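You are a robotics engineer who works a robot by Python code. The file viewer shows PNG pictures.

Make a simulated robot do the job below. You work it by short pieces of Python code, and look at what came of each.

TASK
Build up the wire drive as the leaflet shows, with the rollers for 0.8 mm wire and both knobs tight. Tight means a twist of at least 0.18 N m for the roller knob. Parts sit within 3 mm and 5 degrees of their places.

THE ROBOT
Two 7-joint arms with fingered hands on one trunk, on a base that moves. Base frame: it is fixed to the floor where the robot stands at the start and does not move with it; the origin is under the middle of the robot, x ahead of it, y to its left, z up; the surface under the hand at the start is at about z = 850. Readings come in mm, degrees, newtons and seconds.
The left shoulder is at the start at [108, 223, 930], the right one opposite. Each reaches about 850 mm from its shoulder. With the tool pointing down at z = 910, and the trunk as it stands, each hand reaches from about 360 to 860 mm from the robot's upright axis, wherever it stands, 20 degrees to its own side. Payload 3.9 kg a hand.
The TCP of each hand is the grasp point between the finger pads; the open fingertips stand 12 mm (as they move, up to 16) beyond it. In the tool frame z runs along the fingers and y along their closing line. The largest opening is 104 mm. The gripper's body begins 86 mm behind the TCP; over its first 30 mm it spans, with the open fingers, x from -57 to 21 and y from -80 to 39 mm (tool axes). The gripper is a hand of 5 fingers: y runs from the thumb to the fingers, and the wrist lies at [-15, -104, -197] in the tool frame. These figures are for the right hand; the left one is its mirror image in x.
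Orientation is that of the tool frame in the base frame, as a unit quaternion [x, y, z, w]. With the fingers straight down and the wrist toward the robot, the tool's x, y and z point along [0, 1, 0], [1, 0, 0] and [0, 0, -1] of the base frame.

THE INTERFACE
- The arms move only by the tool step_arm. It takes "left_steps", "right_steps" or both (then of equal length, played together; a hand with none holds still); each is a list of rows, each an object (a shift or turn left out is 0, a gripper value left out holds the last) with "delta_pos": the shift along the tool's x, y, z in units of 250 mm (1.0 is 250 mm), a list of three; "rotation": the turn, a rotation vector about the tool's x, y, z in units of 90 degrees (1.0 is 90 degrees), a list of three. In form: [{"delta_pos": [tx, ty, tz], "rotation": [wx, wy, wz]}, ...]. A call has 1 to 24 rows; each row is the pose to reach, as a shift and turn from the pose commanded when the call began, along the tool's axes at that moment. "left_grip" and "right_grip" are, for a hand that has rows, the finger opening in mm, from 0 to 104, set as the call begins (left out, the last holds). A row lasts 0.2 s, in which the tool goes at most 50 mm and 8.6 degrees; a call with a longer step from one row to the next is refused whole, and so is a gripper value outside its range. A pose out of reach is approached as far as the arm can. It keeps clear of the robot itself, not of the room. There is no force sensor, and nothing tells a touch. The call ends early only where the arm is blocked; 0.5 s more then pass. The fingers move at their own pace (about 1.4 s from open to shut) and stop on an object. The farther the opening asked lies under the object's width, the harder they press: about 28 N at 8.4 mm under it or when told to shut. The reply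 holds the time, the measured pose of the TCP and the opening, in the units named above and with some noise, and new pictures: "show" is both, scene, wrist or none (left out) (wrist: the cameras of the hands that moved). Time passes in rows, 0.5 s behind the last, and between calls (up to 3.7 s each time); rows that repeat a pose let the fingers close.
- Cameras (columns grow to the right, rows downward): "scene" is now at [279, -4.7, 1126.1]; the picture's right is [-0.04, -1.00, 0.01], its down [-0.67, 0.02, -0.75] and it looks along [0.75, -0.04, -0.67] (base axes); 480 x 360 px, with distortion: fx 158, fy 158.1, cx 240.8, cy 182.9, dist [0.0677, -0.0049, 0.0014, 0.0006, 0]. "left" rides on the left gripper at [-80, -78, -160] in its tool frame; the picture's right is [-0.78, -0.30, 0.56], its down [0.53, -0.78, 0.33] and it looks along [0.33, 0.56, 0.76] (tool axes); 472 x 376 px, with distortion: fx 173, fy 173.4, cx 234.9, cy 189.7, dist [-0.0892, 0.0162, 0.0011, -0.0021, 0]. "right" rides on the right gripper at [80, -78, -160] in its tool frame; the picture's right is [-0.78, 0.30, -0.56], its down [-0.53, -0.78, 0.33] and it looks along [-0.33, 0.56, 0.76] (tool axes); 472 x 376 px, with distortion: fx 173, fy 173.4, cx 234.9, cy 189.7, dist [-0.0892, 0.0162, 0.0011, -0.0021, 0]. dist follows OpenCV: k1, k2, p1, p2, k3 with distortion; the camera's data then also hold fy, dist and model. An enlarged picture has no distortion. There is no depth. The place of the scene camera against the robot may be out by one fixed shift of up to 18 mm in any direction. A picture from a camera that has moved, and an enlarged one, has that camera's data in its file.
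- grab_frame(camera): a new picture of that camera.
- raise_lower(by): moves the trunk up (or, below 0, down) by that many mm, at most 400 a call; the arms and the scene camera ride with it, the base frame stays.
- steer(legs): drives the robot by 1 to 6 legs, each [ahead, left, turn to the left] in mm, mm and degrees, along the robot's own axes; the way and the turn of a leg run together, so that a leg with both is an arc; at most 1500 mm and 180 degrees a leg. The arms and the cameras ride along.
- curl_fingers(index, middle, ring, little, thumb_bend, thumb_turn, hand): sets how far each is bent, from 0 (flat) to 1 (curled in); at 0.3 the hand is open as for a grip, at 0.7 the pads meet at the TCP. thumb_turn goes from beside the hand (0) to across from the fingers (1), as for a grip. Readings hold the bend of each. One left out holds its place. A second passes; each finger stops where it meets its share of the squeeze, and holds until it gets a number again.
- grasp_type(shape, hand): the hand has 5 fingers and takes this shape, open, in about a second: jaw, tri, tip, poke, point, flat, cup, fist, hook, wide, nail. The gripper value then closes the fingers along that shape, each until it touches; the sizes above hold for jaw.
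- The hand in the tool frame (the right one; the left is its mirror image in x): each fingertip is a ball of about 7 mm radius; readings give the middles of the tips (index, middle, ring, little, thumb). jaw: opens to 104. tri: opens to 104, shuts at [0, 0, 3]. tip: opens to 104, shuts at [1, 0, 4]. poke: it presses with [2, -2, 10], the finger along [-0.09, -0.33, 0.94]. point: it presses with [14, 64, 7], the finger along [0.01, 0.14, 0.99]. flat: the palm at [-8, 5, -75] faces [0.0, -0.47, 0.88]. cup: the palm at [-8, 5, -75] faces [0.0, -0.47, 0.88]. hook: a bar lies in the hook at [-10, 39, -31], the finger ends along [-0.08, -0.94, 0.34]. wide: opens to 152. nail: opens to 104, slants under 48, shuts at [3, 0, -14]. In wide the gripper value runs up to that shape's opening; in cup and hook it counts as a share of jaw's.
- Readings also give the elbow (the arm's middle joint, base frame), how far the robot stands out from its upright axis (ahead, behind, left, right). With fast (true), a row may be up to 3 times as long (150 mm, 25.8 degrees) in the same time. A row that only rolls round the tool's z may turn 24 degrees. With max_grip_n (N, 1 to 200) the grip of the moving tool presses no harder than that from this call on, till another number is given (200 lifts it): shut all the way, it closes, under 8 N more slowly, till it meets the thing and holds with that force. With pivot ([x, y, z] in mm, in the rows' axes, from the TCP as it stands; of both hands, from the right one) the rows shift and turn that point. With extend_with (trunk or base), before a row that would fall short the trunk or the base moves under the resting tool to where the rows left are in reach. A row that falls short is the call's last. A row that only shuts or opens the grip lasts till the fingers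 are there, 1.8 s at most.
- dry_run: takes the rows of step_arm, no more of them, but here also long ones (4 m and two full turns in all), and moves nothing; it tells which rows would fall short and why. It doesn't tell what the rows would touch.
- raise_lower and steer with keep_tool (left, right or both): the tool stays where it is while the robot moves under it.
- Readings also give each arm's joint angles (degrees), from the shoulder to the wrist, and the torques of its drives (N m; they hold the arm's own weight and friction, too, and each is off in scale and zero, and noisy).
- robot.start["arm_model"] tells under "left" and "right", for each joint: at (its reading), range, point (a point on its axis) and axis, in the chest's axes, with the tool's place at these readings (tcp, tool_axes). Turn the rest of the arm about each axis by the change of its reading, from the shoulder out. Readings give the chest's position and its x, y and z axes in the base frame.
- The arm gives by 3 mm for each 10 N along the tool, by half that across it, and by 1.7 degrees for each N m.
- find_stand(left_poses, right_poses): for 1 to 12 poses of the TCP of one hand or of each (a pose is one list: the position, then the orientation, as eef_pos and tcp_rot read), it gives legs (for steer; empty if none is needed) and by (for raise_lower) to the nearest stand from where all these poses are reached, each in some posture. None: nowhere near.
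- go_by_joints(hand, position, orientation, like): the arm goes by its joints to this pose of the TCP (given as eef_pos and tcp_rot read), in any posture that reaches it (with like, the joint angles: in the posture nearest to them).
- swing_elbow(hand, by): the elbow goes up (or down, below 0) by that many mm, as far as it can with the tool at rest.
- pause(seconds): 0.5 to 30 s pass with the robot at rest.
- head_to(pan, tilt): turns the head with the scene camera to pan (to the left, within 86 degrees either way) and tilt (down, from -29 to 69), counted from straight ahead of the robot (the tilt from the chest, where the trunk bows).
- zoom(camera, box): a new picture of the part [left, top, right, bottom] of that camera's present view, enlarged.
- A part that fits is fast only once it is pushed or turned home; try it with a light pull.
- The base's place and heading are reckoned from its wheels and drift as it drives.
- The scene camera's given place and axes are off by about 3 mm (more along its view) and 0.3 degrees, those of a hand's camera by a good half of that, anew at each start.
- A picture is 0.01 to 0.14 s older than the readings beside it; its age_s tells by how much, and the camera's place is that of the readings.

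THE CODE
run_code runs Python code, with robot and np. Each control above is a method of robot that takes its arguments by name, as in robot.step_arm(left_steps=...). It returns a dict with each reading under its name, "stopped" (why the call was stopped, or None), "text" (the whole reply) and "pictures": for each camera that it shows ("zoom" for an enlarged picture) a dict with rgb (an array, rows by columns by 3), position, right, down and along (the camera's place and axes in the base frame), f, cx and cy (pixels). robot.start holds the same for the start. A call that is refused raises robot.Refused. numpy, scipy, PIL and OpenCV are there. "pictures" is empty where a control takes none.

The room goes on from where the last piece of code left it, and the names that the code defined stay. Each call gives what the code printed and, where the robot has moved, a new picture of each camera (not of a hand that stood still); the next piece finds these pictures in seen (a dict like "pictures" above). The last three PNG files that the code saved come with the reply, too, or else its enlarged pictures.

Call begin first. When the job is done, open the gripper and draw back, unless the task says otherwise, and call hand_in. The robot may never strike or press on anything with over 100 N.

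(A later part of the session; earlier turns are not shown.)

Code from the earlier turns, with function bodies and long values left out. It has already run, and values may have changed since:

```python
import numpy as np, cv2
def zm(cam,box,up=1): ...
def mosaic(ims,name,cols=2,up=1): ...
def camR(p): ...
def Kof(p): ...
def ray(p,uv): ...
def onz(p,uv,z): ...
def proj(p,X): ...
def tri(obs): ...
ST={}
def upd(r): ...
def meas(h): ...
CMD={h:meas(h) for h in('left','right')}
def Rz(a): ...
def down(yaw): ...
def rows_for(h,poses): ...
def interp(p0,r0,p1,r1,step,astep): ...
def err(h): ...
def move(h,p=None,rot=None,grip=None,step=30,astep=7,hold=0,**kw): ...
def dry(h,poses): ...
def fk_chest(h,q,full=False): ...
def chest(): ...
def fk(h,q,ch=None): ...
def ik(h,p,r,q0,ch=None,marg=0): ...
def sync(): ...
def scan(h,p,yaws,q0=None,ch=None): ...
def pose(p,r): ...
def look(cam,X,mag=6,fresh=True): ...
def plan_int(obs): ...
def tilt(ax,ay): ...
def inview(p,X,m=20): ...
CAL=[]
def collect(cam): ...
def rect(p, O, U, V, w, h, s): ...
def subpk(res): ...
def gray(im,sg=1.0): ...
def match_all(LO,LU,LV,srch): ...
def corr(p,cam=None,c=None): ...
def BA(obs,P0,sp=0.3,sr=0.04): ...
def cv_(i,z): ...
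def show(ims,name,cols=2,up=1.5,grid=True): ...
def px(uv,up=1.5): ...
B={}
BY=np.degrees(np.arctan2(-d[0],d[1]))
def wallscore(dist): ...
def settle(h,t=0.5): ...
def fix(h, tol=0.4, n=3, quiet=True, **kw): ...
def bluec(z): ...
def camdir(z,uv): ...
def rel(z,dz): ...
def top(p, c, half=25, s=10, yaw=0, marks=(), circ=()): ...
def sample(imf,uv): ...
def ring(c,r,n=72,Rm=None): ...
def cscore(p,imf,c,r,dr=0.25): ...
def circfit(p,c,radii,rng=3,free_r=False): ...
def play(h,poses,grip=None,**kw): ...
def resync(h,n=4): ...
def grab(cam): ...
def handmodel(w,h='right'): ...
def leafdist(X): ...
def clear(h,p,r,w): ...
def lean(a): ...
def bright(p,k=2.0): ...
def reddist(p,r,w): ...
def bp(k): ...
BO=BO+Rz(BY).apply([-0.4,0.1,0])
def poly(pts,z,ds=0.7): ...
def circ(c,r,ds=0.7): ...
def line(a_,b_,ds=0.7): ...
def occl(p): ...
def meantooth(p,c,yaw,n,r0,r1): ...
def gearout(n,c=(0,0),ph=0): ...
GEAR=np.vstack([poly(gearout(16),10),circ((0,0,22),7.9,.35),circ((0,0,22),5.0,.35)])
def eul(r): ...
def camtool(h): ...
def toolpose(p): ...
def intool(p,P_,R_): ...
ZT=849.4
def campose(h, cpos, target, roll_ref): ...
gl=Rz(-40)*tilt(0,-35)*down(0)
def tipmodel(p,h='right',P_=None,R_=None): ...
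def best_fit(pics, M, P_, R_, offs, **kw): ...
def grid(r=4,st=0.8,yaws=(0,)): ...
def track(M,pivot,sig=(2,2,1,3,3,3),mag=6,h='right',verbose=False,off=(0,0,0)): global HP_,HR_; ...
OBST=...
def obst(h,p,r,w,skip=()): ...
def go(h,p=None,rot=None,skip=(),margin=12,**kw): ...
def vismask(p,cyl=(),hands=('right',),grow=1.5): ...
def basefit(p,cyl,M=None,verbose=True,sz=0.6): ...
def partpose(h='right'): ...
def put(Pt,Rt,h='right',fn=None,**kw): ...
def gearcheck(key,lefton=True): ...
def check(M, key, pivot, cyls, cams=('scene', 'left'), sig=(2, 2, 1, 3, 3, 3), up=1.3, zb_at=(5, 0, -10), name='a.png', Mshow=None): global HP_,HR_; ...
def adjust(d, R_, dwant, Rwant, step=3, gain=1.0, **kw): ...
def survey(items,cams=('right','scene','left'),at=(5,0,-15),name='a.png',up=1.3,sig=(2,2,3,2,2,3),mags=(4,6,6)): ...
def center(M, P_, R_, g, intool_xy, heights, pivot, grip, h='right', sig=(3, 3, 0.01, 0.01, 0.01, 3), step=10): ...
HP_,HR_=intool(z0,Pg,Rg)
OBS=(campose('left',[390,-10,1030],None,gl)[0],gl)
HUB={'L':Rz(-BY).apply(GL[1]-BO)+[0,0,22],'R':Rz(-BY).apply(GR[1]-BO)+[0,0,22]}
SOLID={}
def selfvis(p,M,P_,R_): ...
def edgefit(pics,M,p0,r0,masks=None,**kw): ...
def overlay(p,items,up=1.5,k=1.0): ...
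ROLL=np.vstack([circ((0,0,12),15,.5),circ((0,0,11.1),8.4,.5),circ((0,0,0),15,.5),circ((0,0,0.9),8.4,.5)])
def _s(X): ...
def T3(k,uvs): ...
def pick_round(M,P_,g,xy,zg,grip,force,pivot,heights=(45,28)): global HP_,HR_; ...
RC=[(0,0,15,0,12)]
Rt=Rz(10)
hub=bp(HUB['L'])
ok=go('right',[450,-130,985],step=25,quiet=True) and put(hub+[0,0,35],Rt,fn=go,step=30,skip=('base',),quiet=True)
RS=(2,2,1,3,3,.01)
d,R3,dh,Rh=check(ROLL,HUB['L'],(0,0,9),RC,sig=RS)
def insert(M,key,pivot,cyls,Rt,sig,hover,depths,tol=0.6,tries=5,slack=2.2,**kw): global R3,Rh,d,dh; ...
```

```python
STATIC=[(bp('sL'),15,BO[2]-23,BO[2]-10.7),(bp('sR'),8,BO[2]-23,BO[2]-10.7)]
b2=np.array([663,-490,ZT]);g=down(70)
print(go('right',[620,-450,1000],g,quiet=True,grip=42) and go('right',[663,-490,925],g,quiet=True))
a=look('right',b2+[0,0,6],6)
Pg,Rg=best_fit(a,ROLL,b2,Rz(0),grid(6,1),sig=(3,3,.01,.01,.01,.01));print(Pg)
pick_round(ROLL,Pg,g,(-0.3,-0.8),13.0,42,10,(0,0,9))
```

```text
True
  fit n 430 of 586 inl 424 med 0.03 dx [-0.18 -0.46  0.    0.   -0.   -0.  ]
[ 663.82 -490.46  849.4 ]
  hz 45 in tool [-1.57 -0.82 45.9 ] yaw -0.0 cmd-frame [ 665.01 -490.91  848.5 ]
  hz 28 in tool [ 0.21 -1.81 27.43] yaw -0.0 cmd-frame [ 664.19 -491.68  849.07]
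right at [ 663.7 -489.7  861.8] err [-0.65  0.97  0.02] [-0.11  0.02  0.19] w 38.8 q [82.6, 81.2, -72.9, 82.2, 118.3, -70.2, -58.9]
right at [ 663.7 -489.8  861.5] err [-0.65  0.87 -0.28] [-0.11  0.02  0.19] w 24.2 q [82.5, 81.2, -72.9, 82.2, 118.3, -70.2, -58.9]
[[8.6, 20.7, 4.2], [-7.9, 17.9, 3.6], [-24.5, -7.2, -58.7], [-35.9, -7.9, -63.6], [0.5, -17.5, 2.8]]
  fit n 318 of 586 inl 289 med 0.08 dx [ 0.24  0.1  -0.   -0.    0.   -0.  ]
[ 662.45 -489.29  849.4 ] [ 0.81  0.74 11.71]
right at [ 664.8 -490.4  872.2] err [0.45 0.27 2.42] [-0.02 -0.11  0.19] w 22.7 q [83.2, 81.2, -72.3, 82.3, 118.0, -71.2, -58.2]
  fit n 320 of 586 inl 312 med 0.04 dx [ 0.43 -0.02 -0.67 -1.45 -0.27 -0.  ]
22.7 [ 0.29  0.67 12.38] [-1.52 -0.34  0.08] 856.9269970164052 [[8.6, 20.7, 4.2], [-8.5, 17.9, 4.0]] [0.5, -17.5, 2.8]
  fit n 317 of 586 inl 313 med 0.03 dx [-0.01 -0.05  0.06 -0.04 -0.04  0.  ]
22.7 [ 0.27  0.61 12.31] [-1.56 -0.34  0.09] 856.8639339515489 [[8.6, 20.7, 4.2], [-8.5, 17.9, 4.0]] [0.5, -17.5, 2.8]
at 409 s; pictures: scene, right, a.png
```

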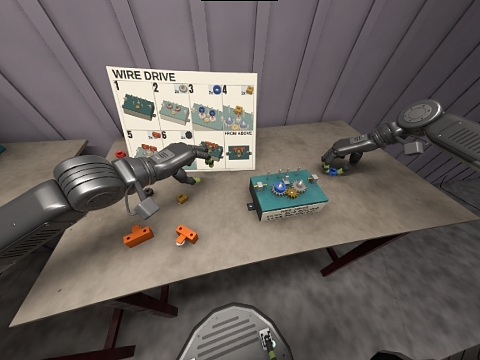

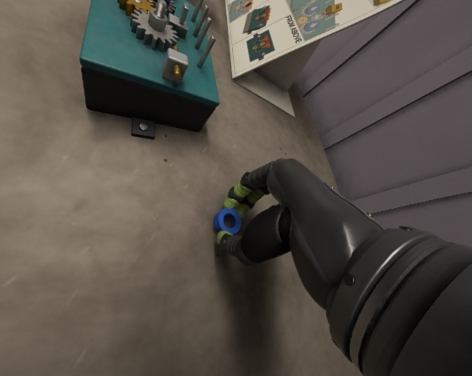

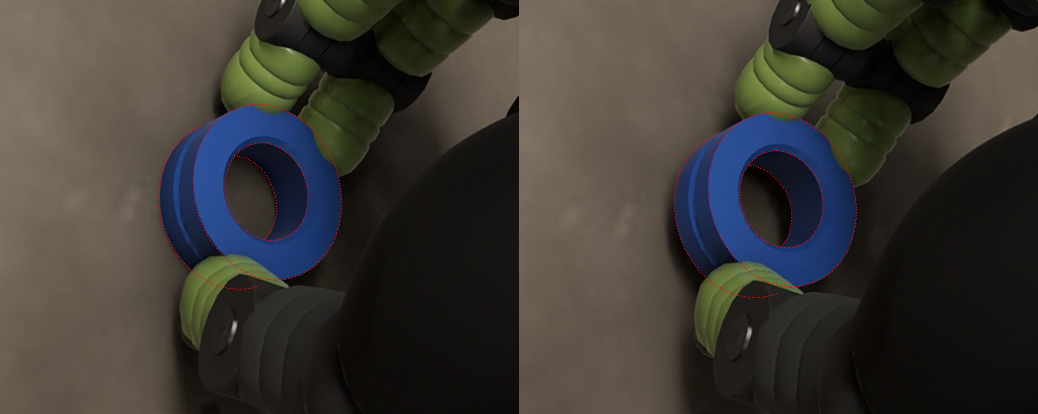

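```python
del OBST['blue2']
Rt=Rz(28)
move('right',CMD['right'][0]+[0,0,40],step=12,quiet=True)
hub=bp(HUB['R'])
ok=go('right',[620,-460,985],step=25,quiet=True) and put(hub+[0,0,35],Rt,fn=go,step=25,skip=('base',),quiet=True); print(ok)
resync('right',3);track(ROLL,(0,0,9),sig=(2,2,2,4,4,.01))
put(hub+[0,0,14],Rt,step=8)
d,R3,dh,Rh=check(ROLL,HUB['R'],(0,0,9),RC,sig=RS)
if np.linalg.norm(d[:2])<3: print(insert(ROLL,HUB['R'],(0,0,9),RC,Rt,RS,2.5,(-3.5,-10.5)))
```

```text
True
right at [ 539.1 -326.   958.5] err [ 0.7  -1.18 -0.61] [-0.09 -0.02 -0.06] w 21.8 q [92.2, 75.1, -66.8, 110.6, 121.6, -80.8, -44.3]
hand cam: [ 0.58 -0.27 12.5 ] [ 0.04  0.16 28.  ] | joint: [ 0.13 -0.85 13.53] [-0.18  0.31 28.  ] | in tool [ 0.04  0.57 12.81] w 21.8 zerr -0.6
hand cam: [-0.45 -0.99  2.09] [-0.15 -0.08 27.93] | joint: [-0.57 -1.05  2.22] [-0.11 -0.05 27.93] | in tool [ 0.02  0.45 12.66] w 21.8 zerr -0.1
hand cam: [0.76 0.52 2.46] [-0.13  0.12 27.93] | joint: [0.62 0.4  2.67] [-0.19  0.12 27.93] | in tool [ 0.05  0.4  12.6 ] w 21.8 zerr -1.4
hand cam: [ 0.1  -0.3   2.56] [-0.2   0.07 28.06] | joint: [ 0.07 -0.24  2.4 ] [-0.2  -0.15 28.06] | in tool [ 0.04  0.4  12.58] w 21.8 zerr -0.5
hand cam: [ 0.32  0.15 -3.02] [-0.14  0.34 27.99] | joint: [ 0.37  0.43 -3.43] [ 0.27  0.14 27.99] | in tool [ 0.18  0.22 12.55] w 22.0 zerr -0.6
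hand cam: [-0.2  -0.18 -9.74] [-0.19 -0.33 27.96] | joint: [ -0.26   0.05 -10.15] [ 0.03 -0.25 27.96] | in tool [ 0.11  0.01 12.26] w 21.7 zerr -0.2
True
at 419 s; pictures: scene, right, a.png
```

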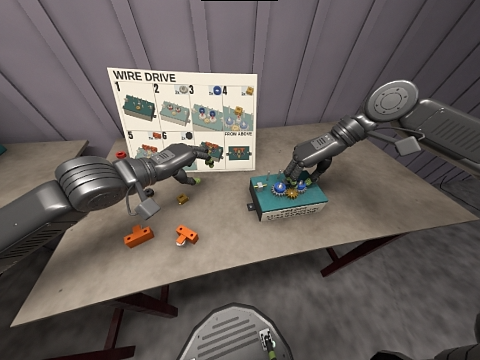

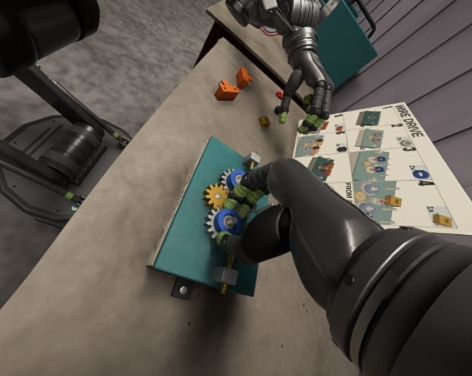

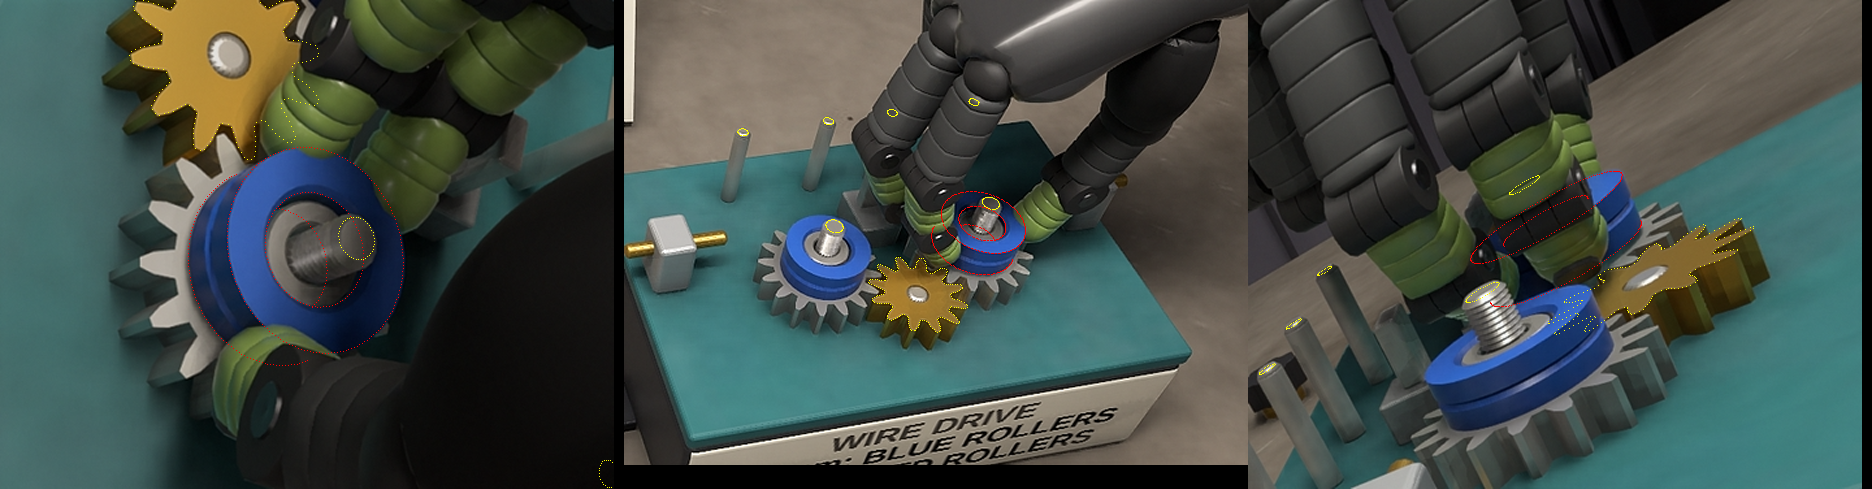

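```python
move('right',CMD['right'][0]+[0,0,-0.7],quiet=True)
move('right',grip=34,hold=2,quiet=True)
move('right',CMD['right'][0]+[0,0,60],step=8,quiet=True)
STATIC=[(bp(k),15,BO[2]-23,BO[2]-10.7) for k in('sL','sR')]
go('right',bp((30,-10,55)),down(75),quiet=True)
o,pics=survey([(ROLL,bp(HUB['L']-[0,0,12]),Rz(0)),(ROLL,bp(HUB['R']-[0,0,12]),Rz(0))],sig=(2,2,3,2,2,.5))
pp=[cv_(i,CAL[i]['base'][1]) for i in (1,3,6,20)]
BO0=(B['sL']+B['sR'])/2
ims=[]
for zz in(-3.5,-20.5):
    ims+=[top(p,BO0+Rz(BY).apply([26,0,zz]),16,12,BY) for p in pp]
mosaic(ims,'b.png',4)
```

```text
fit n 1168 of 1758 inl 948 med 0.08 dx [-0.02 -0.59  0.13  0.23 -0.    0.  ]
in base frame [ -0.24  29.9  -22.57] [  0.23  -0.   -13.17]
  fit n 1144 of 1758 inl 844 med 0.1 dx [-0.25 -0.45  0.2   0.07 -0.06  0.  ]
in base frame [ -0.83 -30.13 -22.69] [  0.07  -0.06 -13.17]
at 424 s; pictures: scene, right, a.png, b.png
```

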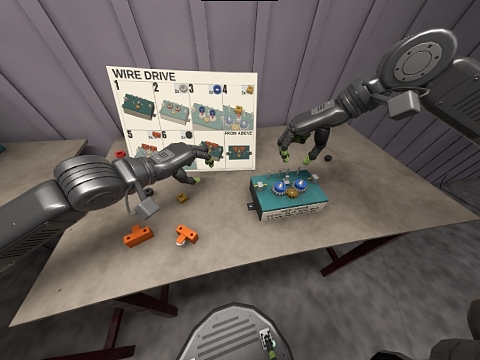

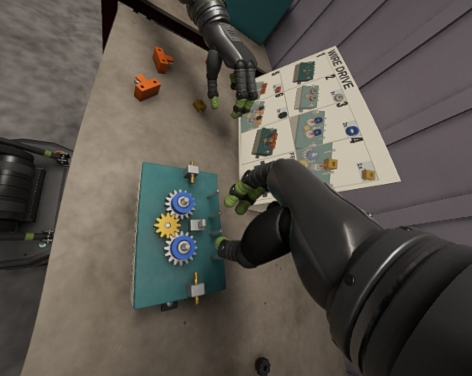

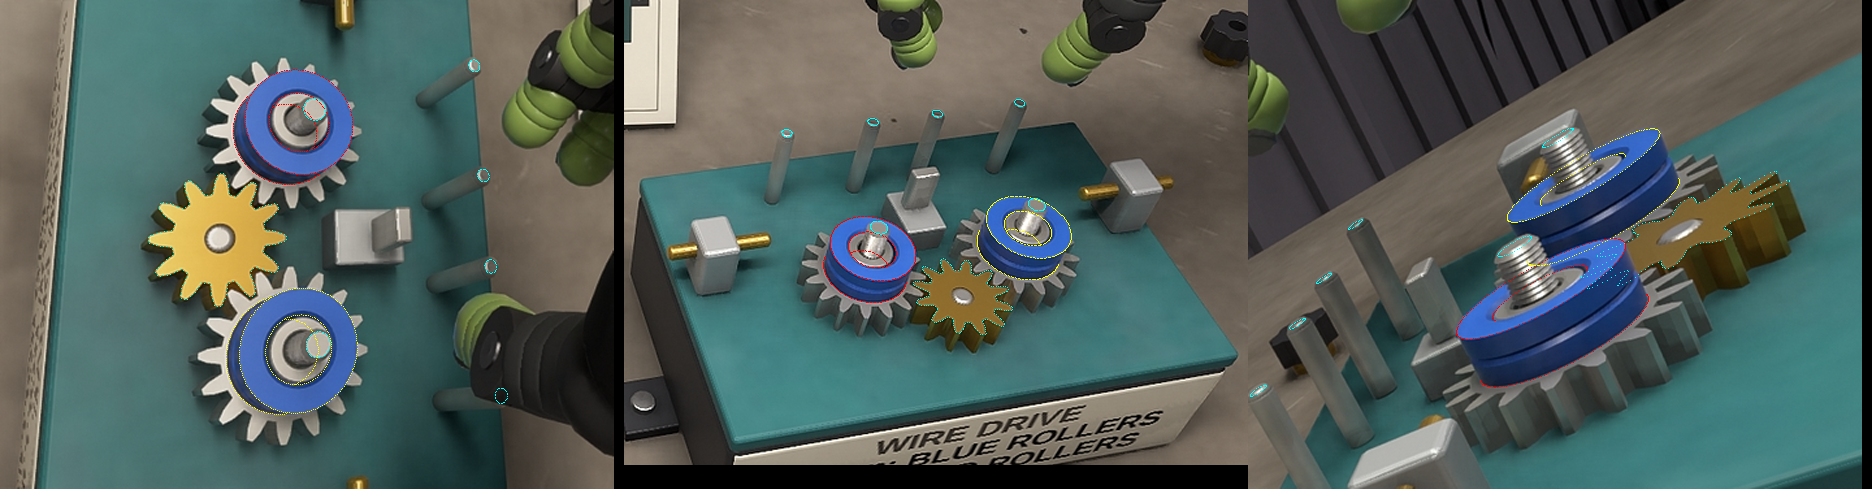

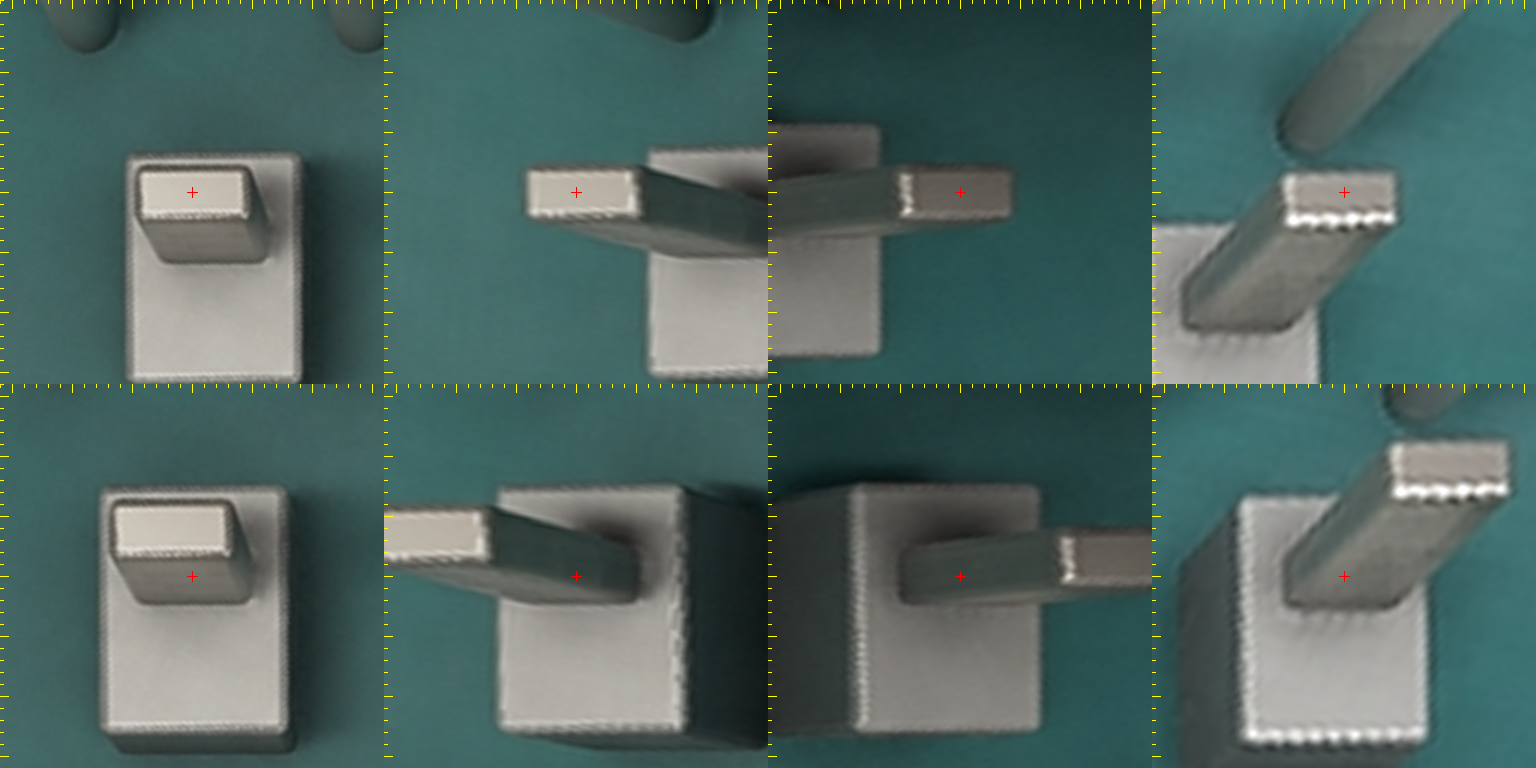

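```python
SIDE=(np.array([470,220,1020.]),Rz(-30)*tilt(0,-25)*down(0))
print(go('left',*SIDE,quiet=True))
gd=np.array([525.7,18.5,863.5])
print(go('right',[520,-100,990],down(70),quiet=True) and go('right',[550,10,925],down(80),quiet=True));Q1=look('right',gd,6)
print(go('right',[545,-10,925],down(20),quiet=True));Q2=look('right',gd,6)
Q3=look('scene',gd,6)
mosaic([top(q,gd,22,13,-40) for q in(Q1,Q2,Q3)],'a.png',3)
show([Q1,Q2],'b.png',2,1.3)
```

```text
True
True
True
at 433 s; pictures: scene, right, left, a.png, b.png
```

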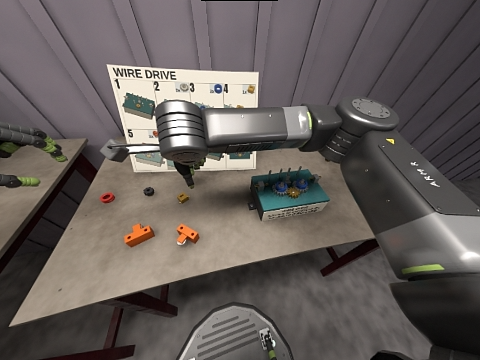

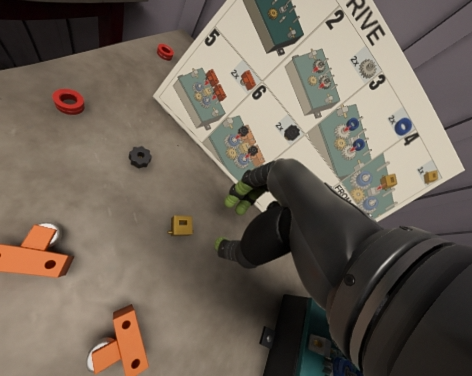

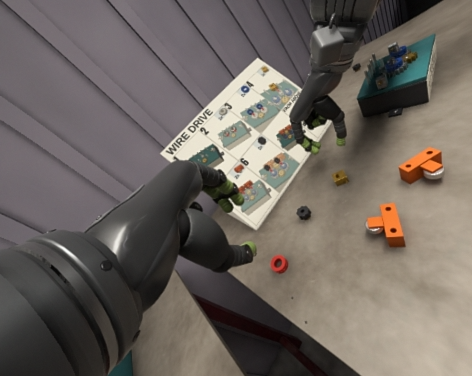

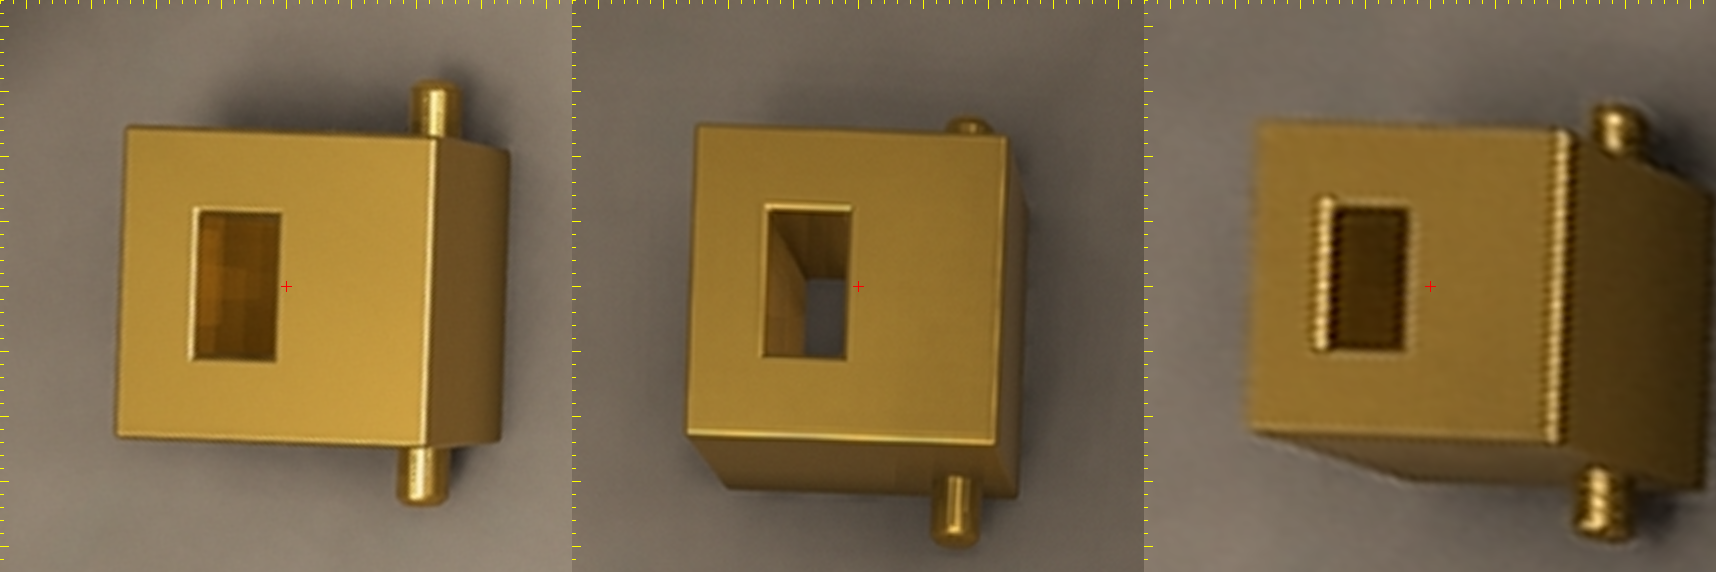

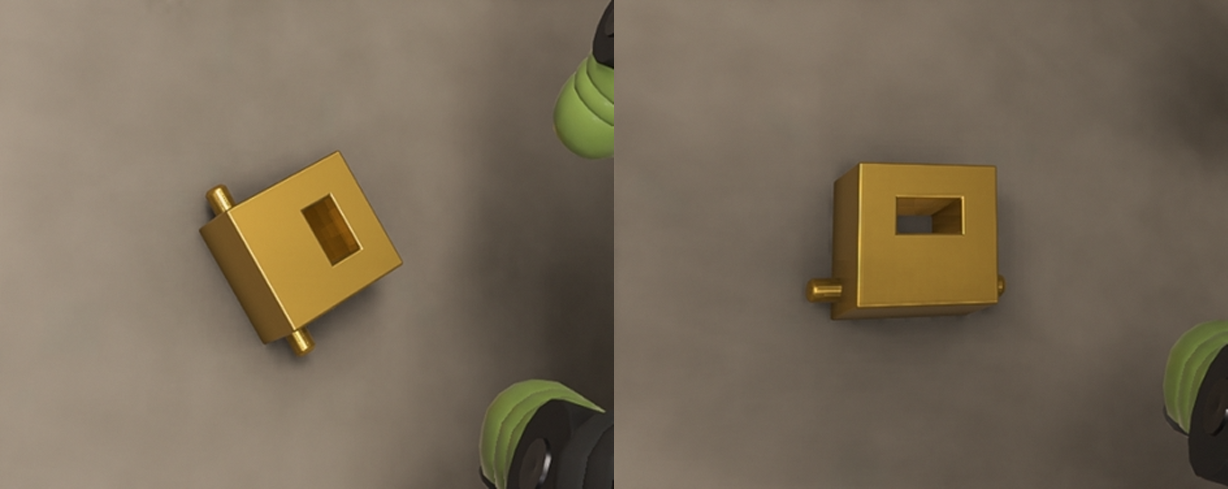

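```python
def box_edges(x0,x1,y0,y1,z0,z1,ds=0.5):
    c=[(x0,y0),(x1,y0),(x1,y1),(x0,y1)]
    return np.vstack([poly(c,z1,ds),poly(c,z0,ds)]+[line((x,y,z0),(x,y,z1),ds) for x,y in c])
GUIDE=np.vstack([box_edges(-14.9,8.9,-11.9,11.9,0.1,13.9),poly([(-3.1,-5.6),(3.1,-5.6),(3.1,5.6),(-3.1,5.6)],13.9,.5)])
def _g(X):
    x,y,z=X.T;return ((x>-14.85)&(x<8.85)&(abs(y)<11.85)&(z>0.15)&(z<13.85)&~((abs(x)<3.15)&(abs(y)<5.65)))|((np.hypot(x+11,z-5)<2.4)&(abs(y)<17.3))
SOLID[id(GUIDE)]=_g
P0_=np.r_[gd[:2]+3.5*np.array([np.cos(.84),np.sin(.84)]),ZT]
ims=[]
for q in(Q1,Q2,Q3):
    Pg,Rg=best_fit(q,GUIDE,P0_,Rz(48),grid(1.6,.8),sig=(3,3,.01,.01,.01,3));print(Pg,eul(Rg));P2,R2=edgefit(q,GUIDE,Pg,Rg,sig=(3,3,3,3,3,3),pivot=(-3,0,10),ranges=(.6,.4));print('   free',P2,eul(R2));ims.append(overlay(q,[(GUIDE,Pg,Rg)],1.2))
mosaic(ims,'a.png',3)
move('right',CMD['right'][0]+[0,0,20],quiet=True)
r=upd(robot.grasp_type(shape='tip',hand='right'));print(r['right_fingertips'],r['right_width'])
move('right',grip=36,hold=3,quiet=True);print(ST['right_fingertips'],ST['right_width'])
```

```text
fit n 323 of 552 inl 267 med 0.08 dx [ 0.19  0.27 -0.   -0.    0.   -0.08]
[528.22  21.38 849.4 ] [-0.    0.   47.92]
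  fit n 363 of 552 inl 289 med 0.1 dx [-0.92 -1.04  2.73 -1.91  1.44 -0.2 ]
   free [527.05  20.   852.02] [-0.21  2.38 47.72]
  fit n 404 of 552 inl 344 med 0.1 dx [ 0.36  0.31 -0.    0.    0.   -0.25]
[528.4   21.41 849.4 ] [ 0.   -0.   47.75]
  fit n 416 of 552 inl 365 med 0.07 dx [-0.58  0.1   1.06  0.4   2.73  0.17]
   free [527.34  21.58 850.39] [ 2.29  1.53 47.95]
  fit n 419 of 552 inl 272 med 0.13 dx [ 0.46 -0.06  0.    0.   -0.   -0.09]
[529.29  21.85 849.4 ] [ 0.   -0.   47.91]
  fit n 418 of 552 inl 287 med 0.09 dx [-1.25 -0.7   1.74  0.59  0.02 -0.08]
   free [528.05  21.25 851.16] [ 0.41 -0.42 47.83]
[[1.4, 56.5, 3.6], [-9.1, -3.5, -45.4], [-24.4, -6.5, -56.0], [-37.6, -8.4, -61.7], [-0.8, -58.7, 1.9]] 96.1
[[0.4, 25.8, 4.3], [-9.4, -3.1, -47.3], [-25.9, -7.1, -55.4], [-36.0, -7.8, -62.3], [0.0, -26.0, 3.4]] 34.2
at 437 s; pictures: scene, right, a.png
```

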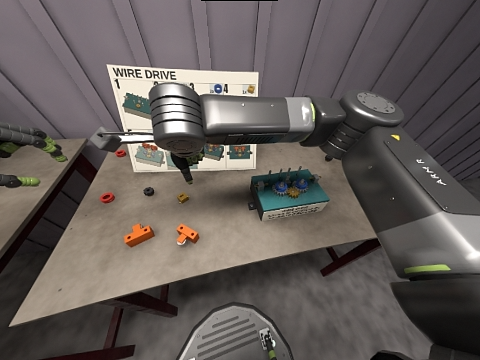

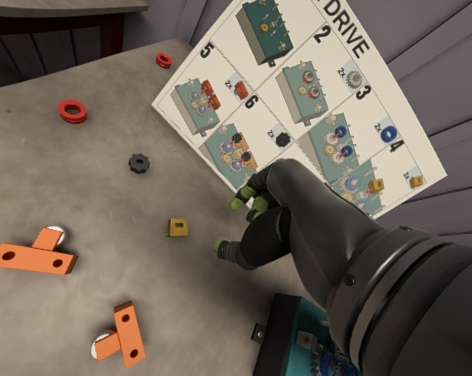

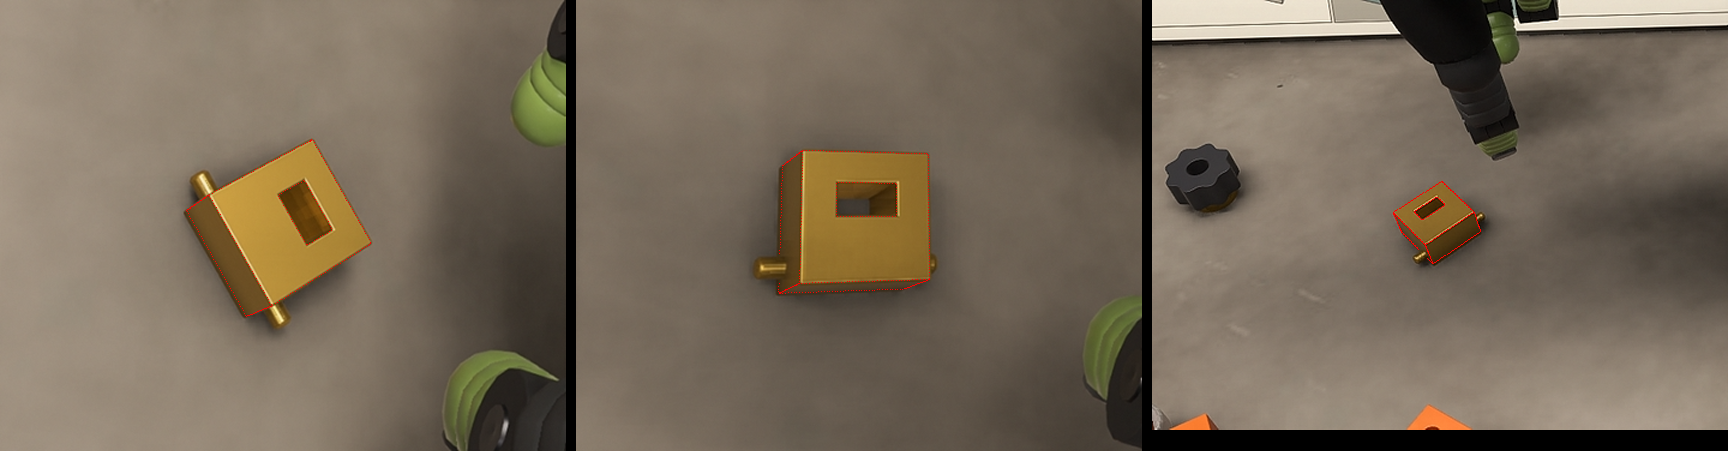

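```python
import io,contextlib
def mkguide(s_,h_,sx=3.1,sy=5.6):
    M=np.vstack([box_edges(-3-s_/2,-3+s_/2,-s_/2,s_/2,0.05,h_),poly([(-sx,-sy),(sx,-sy),(sx,sy),(-sx,sy)],h_,.5)])
    def f(X):
        x,y,z=X.T;return ((abs(x+3)<s_/2-.05)&(abs(y)<s_/2-.05)&(z>0.1)&(z<h_-.05)&~((abs(x)<sx+.05)&(abs(y)<sy+.05)))|((np.hypot(x+11,z-5)<2.4)&(abs(y)<17.3))
    SOLID[id(M)]=f;KEEP.append(M);return M
KEEP=[]
for s_ in(23.8,24.0):
    for h_ in(13.9,14.4,14.9):
        M=mkguide(s_,h_);out=[]
        for q,P_ in zip((Q1,Q2,Q3),([528.2,21.4],[528.4,21.4],[529.3,21.8])):
            b_=io.StringIO()
            with contextlib.redirect_stdout(b_): P2,R2=edgefit(q,M,np.r_[P_,ZT],Rz(47.9),sig=(3,3,3,.01,.01,3),pivot=(-3,0,10),ranges=(1,.6,.4,.4))
            w=b_.getvalue().split();out.append((w[6],w[8],P2.round(1)))
        print(s_,h_,out)
```

```text
23.8 13.9 [('273', '0.07', array([528.4,  21.6, 848.8])), ('345', '0.09', array([528.7,  21.3, 848.7])), ('284', '0.1', array([527.7,  20.9, 851.5]))]
23.8 14.4 [('269', '0.08', array([528.3,  21.5, 848.5])), ('323', '0.1', array([528.6,  21.4, 848.4])), ('291', '0.11', array([527.5,  20.8, 851.3]))]
23.8 14.9 [('267', '0.09', array([528.2,  21.4, 848.4])), ('308', '0.1', array([528.4,  21.4, 848.3])), ('296', '0.11', array([527.3,  20.7, 851.2]))]
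24.0 13.9 [('285', '0.09', array([528.8,  22. , 847.4])), ('349', '0.08', array([529.3,  21.2, 846.9])), ('292', '0.1', array([529.4,  21.9, 849.4]))]
24.0 14.4 [('263', '0.1', array([528.8,  22. , 847.1])), ('323', '0.1', array([529.2,  21.2, 846.6])), ('296', '0.1', array([529.2,  21.7, 849.1]))]
24.0 14.9 [('266', '0.12', array([528.5,  21.5, 847.7])), ('305', '0.11', array([529. ,  21.2, 846.6])), ('304', '0.11', array([528.8,  21.6, 849.1]))]
at 437 s; pictures: none, as the robot has not moved
```

```python
def pick(M,P_,R_,g,xy,zg,grip,force,pivot,heights=(50,30),lift=8):
    global HP_,HR_
    aim,Pg,Rg,z=center(M,P_,R_,g,xy,heights,pivot,grip)
    move('right',aim+[0,0,zg],g,step=4,hold=1)
    z0=look('right',Pg+Rg.apply(pivot),6);Pg,Rg=edgefit(z0,M,Pg,Rg,sig=(3,3,.01,.01,.01,3),masks=[vismask(z0,grow=0)],verbose=False);it=intool(z0,Pg,Rg)[0];print('before closing',it)
    e=np.r_[it[:2]-xy,0]
    if np.linalg.norm(e)>1.0: move('right',CMD['right'][0]+g.apply(e)*0.8,hold=1,quiet=True)
    move('right',grip=0,max_grip_n=force,hold=3); print(ST['right_fingertips'])
    z0=look('right',Pg+Rg.apply(pivot),6)
    Pg,Rg=best_fit(z0,M,Pg,Rg,grid(3.2,.8,(-4,0,4)),sig=(3,3,.01,.01,.01,3));HP_,HR_=intool(z0,Pg,Rg);print(Pg,eul(Rg),HP_)
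    move('right',CMD['right'][0]+[0,0,lift],g,step=3,hold=1)
    for i in range(3):
        z,P2,R2=track(M,pivot,sig=(2,2,1,4,4,4),verbose=True); print(ST['right_width'],HP_,eul(R2),P2[2],ST['right_fingertips'][:2],ST['right_fingertips'][4]); upd(robot.pause(seconds=0.7))
    mosaic([overlay(z0,[(M,Pg,Rg)],1.1),overlay(z,[(M,P2,R2)],1.1)],'a.png',2)
g=down(47.9)
print(go('right',[526.4,19.2,915],g,quiet=True))
pick(GUIDE,np.array([528.4,21.4,ZT]),Rz(47.9),g,(0.3,3.0),13.3,36,12,(-3,0,10))
```

```text
True
  hz 50 in tool [ 1.1   2.64 47.18] yaw 48.0 cmd-frame [527.56  21.67 852.22]
  hz 30 in tool [ 0.03  3.22 28.87] yaw 48.2 cmd-frame [527.91  21.66 853.35]
right at [527.4  20.  863.6] err [ 1.35  0.77 -2.49] [0.04 0.11 0.01] w 34.2 q [96.2, 19.3, -88.6, 107.5, 56.6, -71.3, 61.1]
before closing [-1.02  2.99 15.51]
right at [528.   17.3 864. ] err [ 1.17 -1.22 -2.09] [0.04 0.11 0.01] w 19.8 q [96.1, 19.5, -88.7, 107.4, 56.5, -71.2, 60.9]
[[-0.2, 16.0, 4.2], [-9.3, -3.5, -57.0], [-24.9, -5.7, -63.3], [-36.1, -7.4, -69.2], [0.3, -16.7, 1.8]]
  fit n 290 of 552 inl 216 med 0.07 dx [ 0.06  0.04  0.   -0.   -0.    1.06]
[530.39  21.07 849.4 ] [-0.   -0.   49.11] [ 0.7   3.38 14.66]
right at [528.9  19.  873.1] err [ 2.07  0.48 -0.99] [0.   0.   0.01] w 19.8 q [96.9, 19.4, -87.9, 107.3, 57.6, -71.8, 60.5]
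  fit n 244 of 552 inl 231 med 0.05 dx [-0.26 -0.18  0.7  -1.23 -1.19 -0.3 ]
19.8 [ 0.46  3.05 13.96] [-1.67  0.22 48.85] 859.1587209685309 [[-0.2, 16.0, 4.2], [-9.2, -1.8, -58.6]] [0.3, -16.7, 1.8]
  fit n 246 of 552 inl 231 med 0.04 dx [-0.31  0.01  0.33 -0.03  0.3  -0.11]
19.8 [ 0.73  2.81 13.64] [-1.44  0.44 48.75] 859.4321494899337 [[-0.2, 16.0, 4.2], [-9.2, -1.8, -58.6]] [0.3, -16.7, 1.8]
  fit n 246 of 552 inl 230 med 0.04 dx [-0.11 -0.07  0.23 -0.05  0.02  0.04]
19.8 [ 0.76  2.68 13.42] [-1.45  0.5  48.79] 859.6470989532174 [[-0.2, 16.0, 4.2], [-9.2, -1.8, -58.6]] [0.3, -16.7, 1.8]
at 447 s; pictures: scene, right, a.png
```

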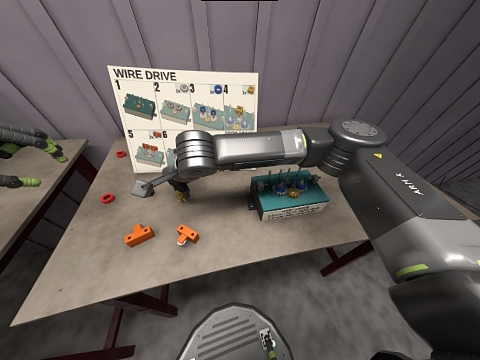

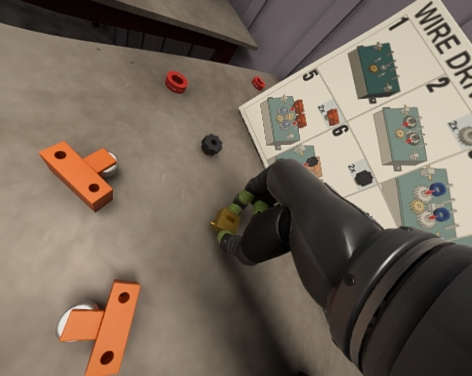

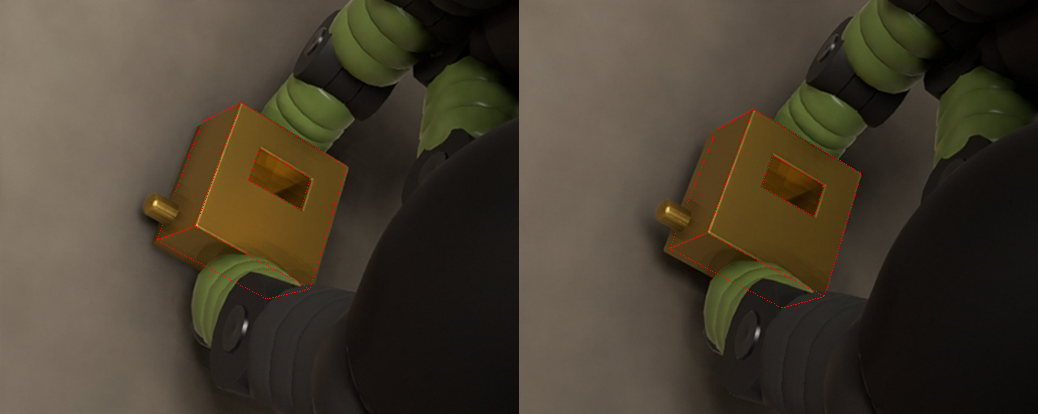

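```python
del OBST['guide']
Rt=Rz(BY);post=bp('post')
move('right',CMD['right'][0]+[0,0,40],step=12,quiet=True)
ok=go('right',[530,-120,985],down(35),step=25,quiet=True) and put(post+[0,0,28],Rt,fn=go,step=25,skip=('base',),quiet=True); print(ok)
resync('right',2);track(GUIDE,(-3,0,10),sig=(2,2,1,4,4,4))
put(post+[0,0,7],Rt,step=8)
OBS2=(campose('left',[410,-40,1020],None,gl)[0],gl)
print(go('left',*OBS2,quiet=True))
GS=(2,2,1,3,3,3);GCy=[(-3,0,17,0,14)]
d,R3,dh,Rh=check(GUIDE,'post',(-3,0,10),GCy,sig=GS,zb_at=(15,10,-10))
```

```text
True
right at [ 554.6 -291.4  960.4] err [-0.98 -0.04  0.65] [ 0.16  0.31 -0.11] w 19.8 q [104.2, 69.1, -76.1, 134.5, 71.4, -88.7, 68.8]
True
hand cam: [-0.82 -0.74  8.72] [ 0.31  0.77 10.98] | joint: [-0.68 -0.79  8.35] [ 0.19  0.82 11.2 ] | in tool [ 2.08  1.86 12.82] w 20.2 zerr 1.6
at 456 s; pictures: scene, right, left, a.png
```

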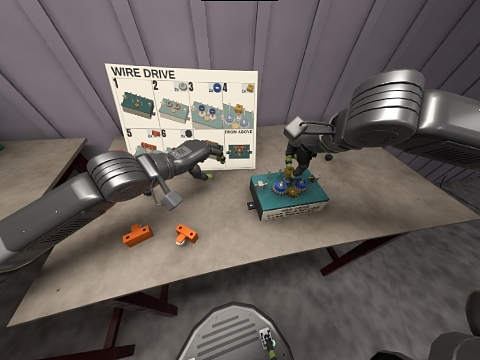

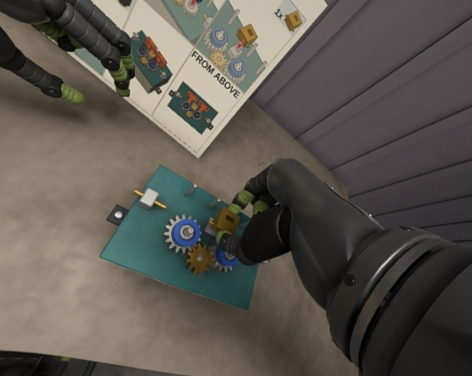

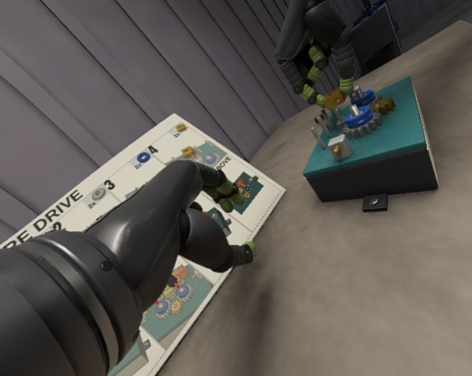

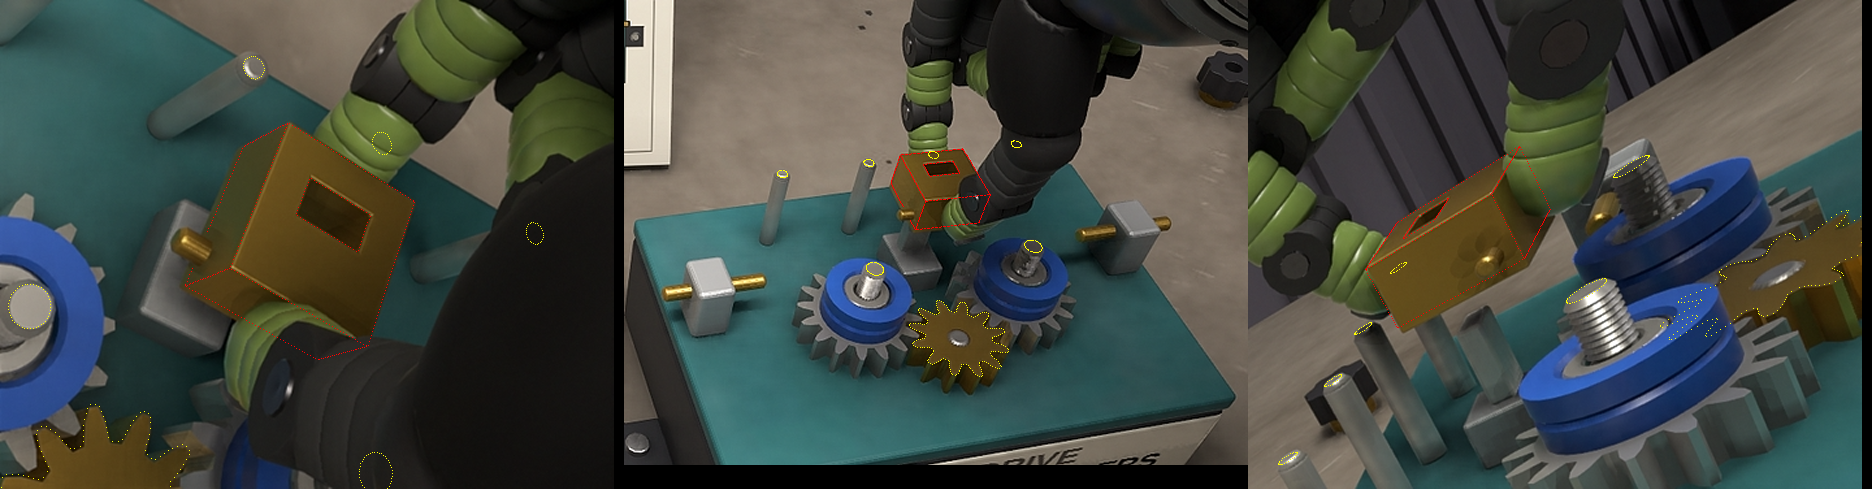

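```python
adjust(d,Rh,[0,0,3],Rt,gain=0.8); d,R3,dh,Rh=check(GUIDE,'post',(-3,0,10),GCy,sig=GS,zb_at=(15,10,-10))
print(insert(GUIDE,'post',(-3,0,10),GCy,Rt,GS,2.0,(-2.5,),tol=0.4,tries=7,slack=1.6,zb_at=(15,10,-10)))
```

```text
hand cam: [-0.49  0.6   5.02] [ 0.22  0.34 13.25] | joint: [-0.49  0.38  4.72] [-0.55  0.87 13.5 ] | in tool [ 2.3   1.59 12.42] w 20.2 zerr 1.8
hand cam: [-0.34  0.46  1.89] [ 0.24  0.26 13.21] | joint: [0.16 0.13 0.98] [-0.27  0.27 13.57] | in tool [ 2.4   1.49 12.23] w 20.2 zerr 2.0
hand cam: [-0.85  0.45 -1.05] [-1.41  0.23 13.41] | joint: [-0.25 -0.   -2.04] [-2.5  -0.08 13.9 ] | in tool [ 2.19  1.05 11.62] w 20.2 zerr 0.9
True
at 459 s; pictures: scene, right, a.png
```

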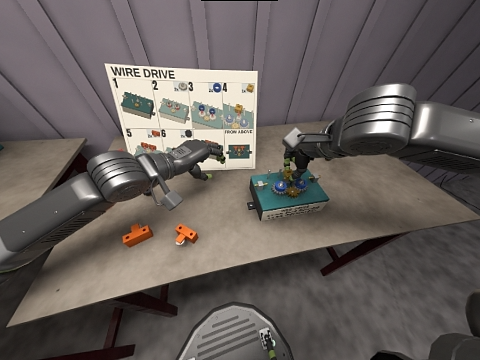

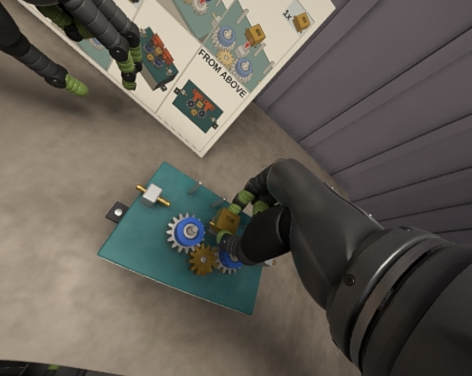

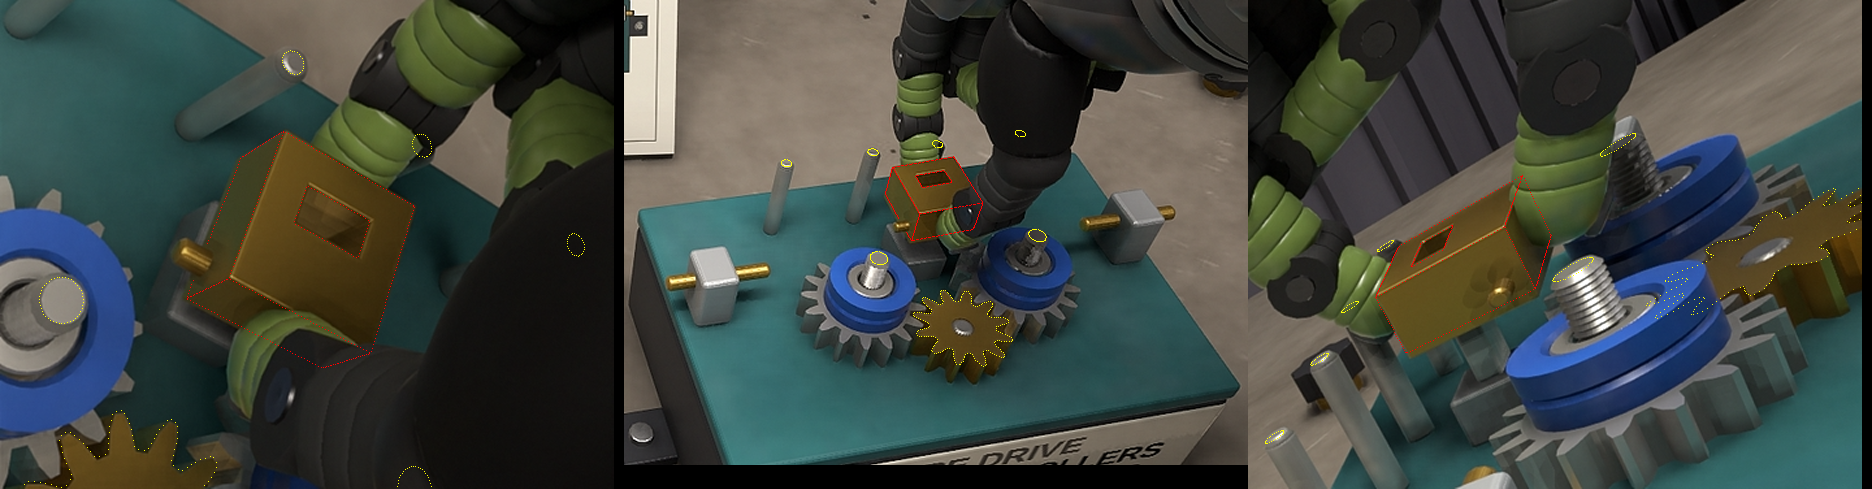

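```python
move('right',CMD['right'][0]+[0,0,-3],step=1.5,quiet=True); d,R3,dh,Rh=check(GUIDE,'post',(-3,0,10),GCy,sig=GS,zb_at=(15,10,-10))
```

```text
hand cam: [-0.72  0.4  -4.41] [ 0.3   0.42 13.7 ] | joint: [ 0.03 -0.09 -5.42] [-0.6  -0.17 14.05] | in tool [ 2.65  0.91 11.35] w 20.2 zerr 0.8
at 460 s; pictures: scene, right, a.png
```

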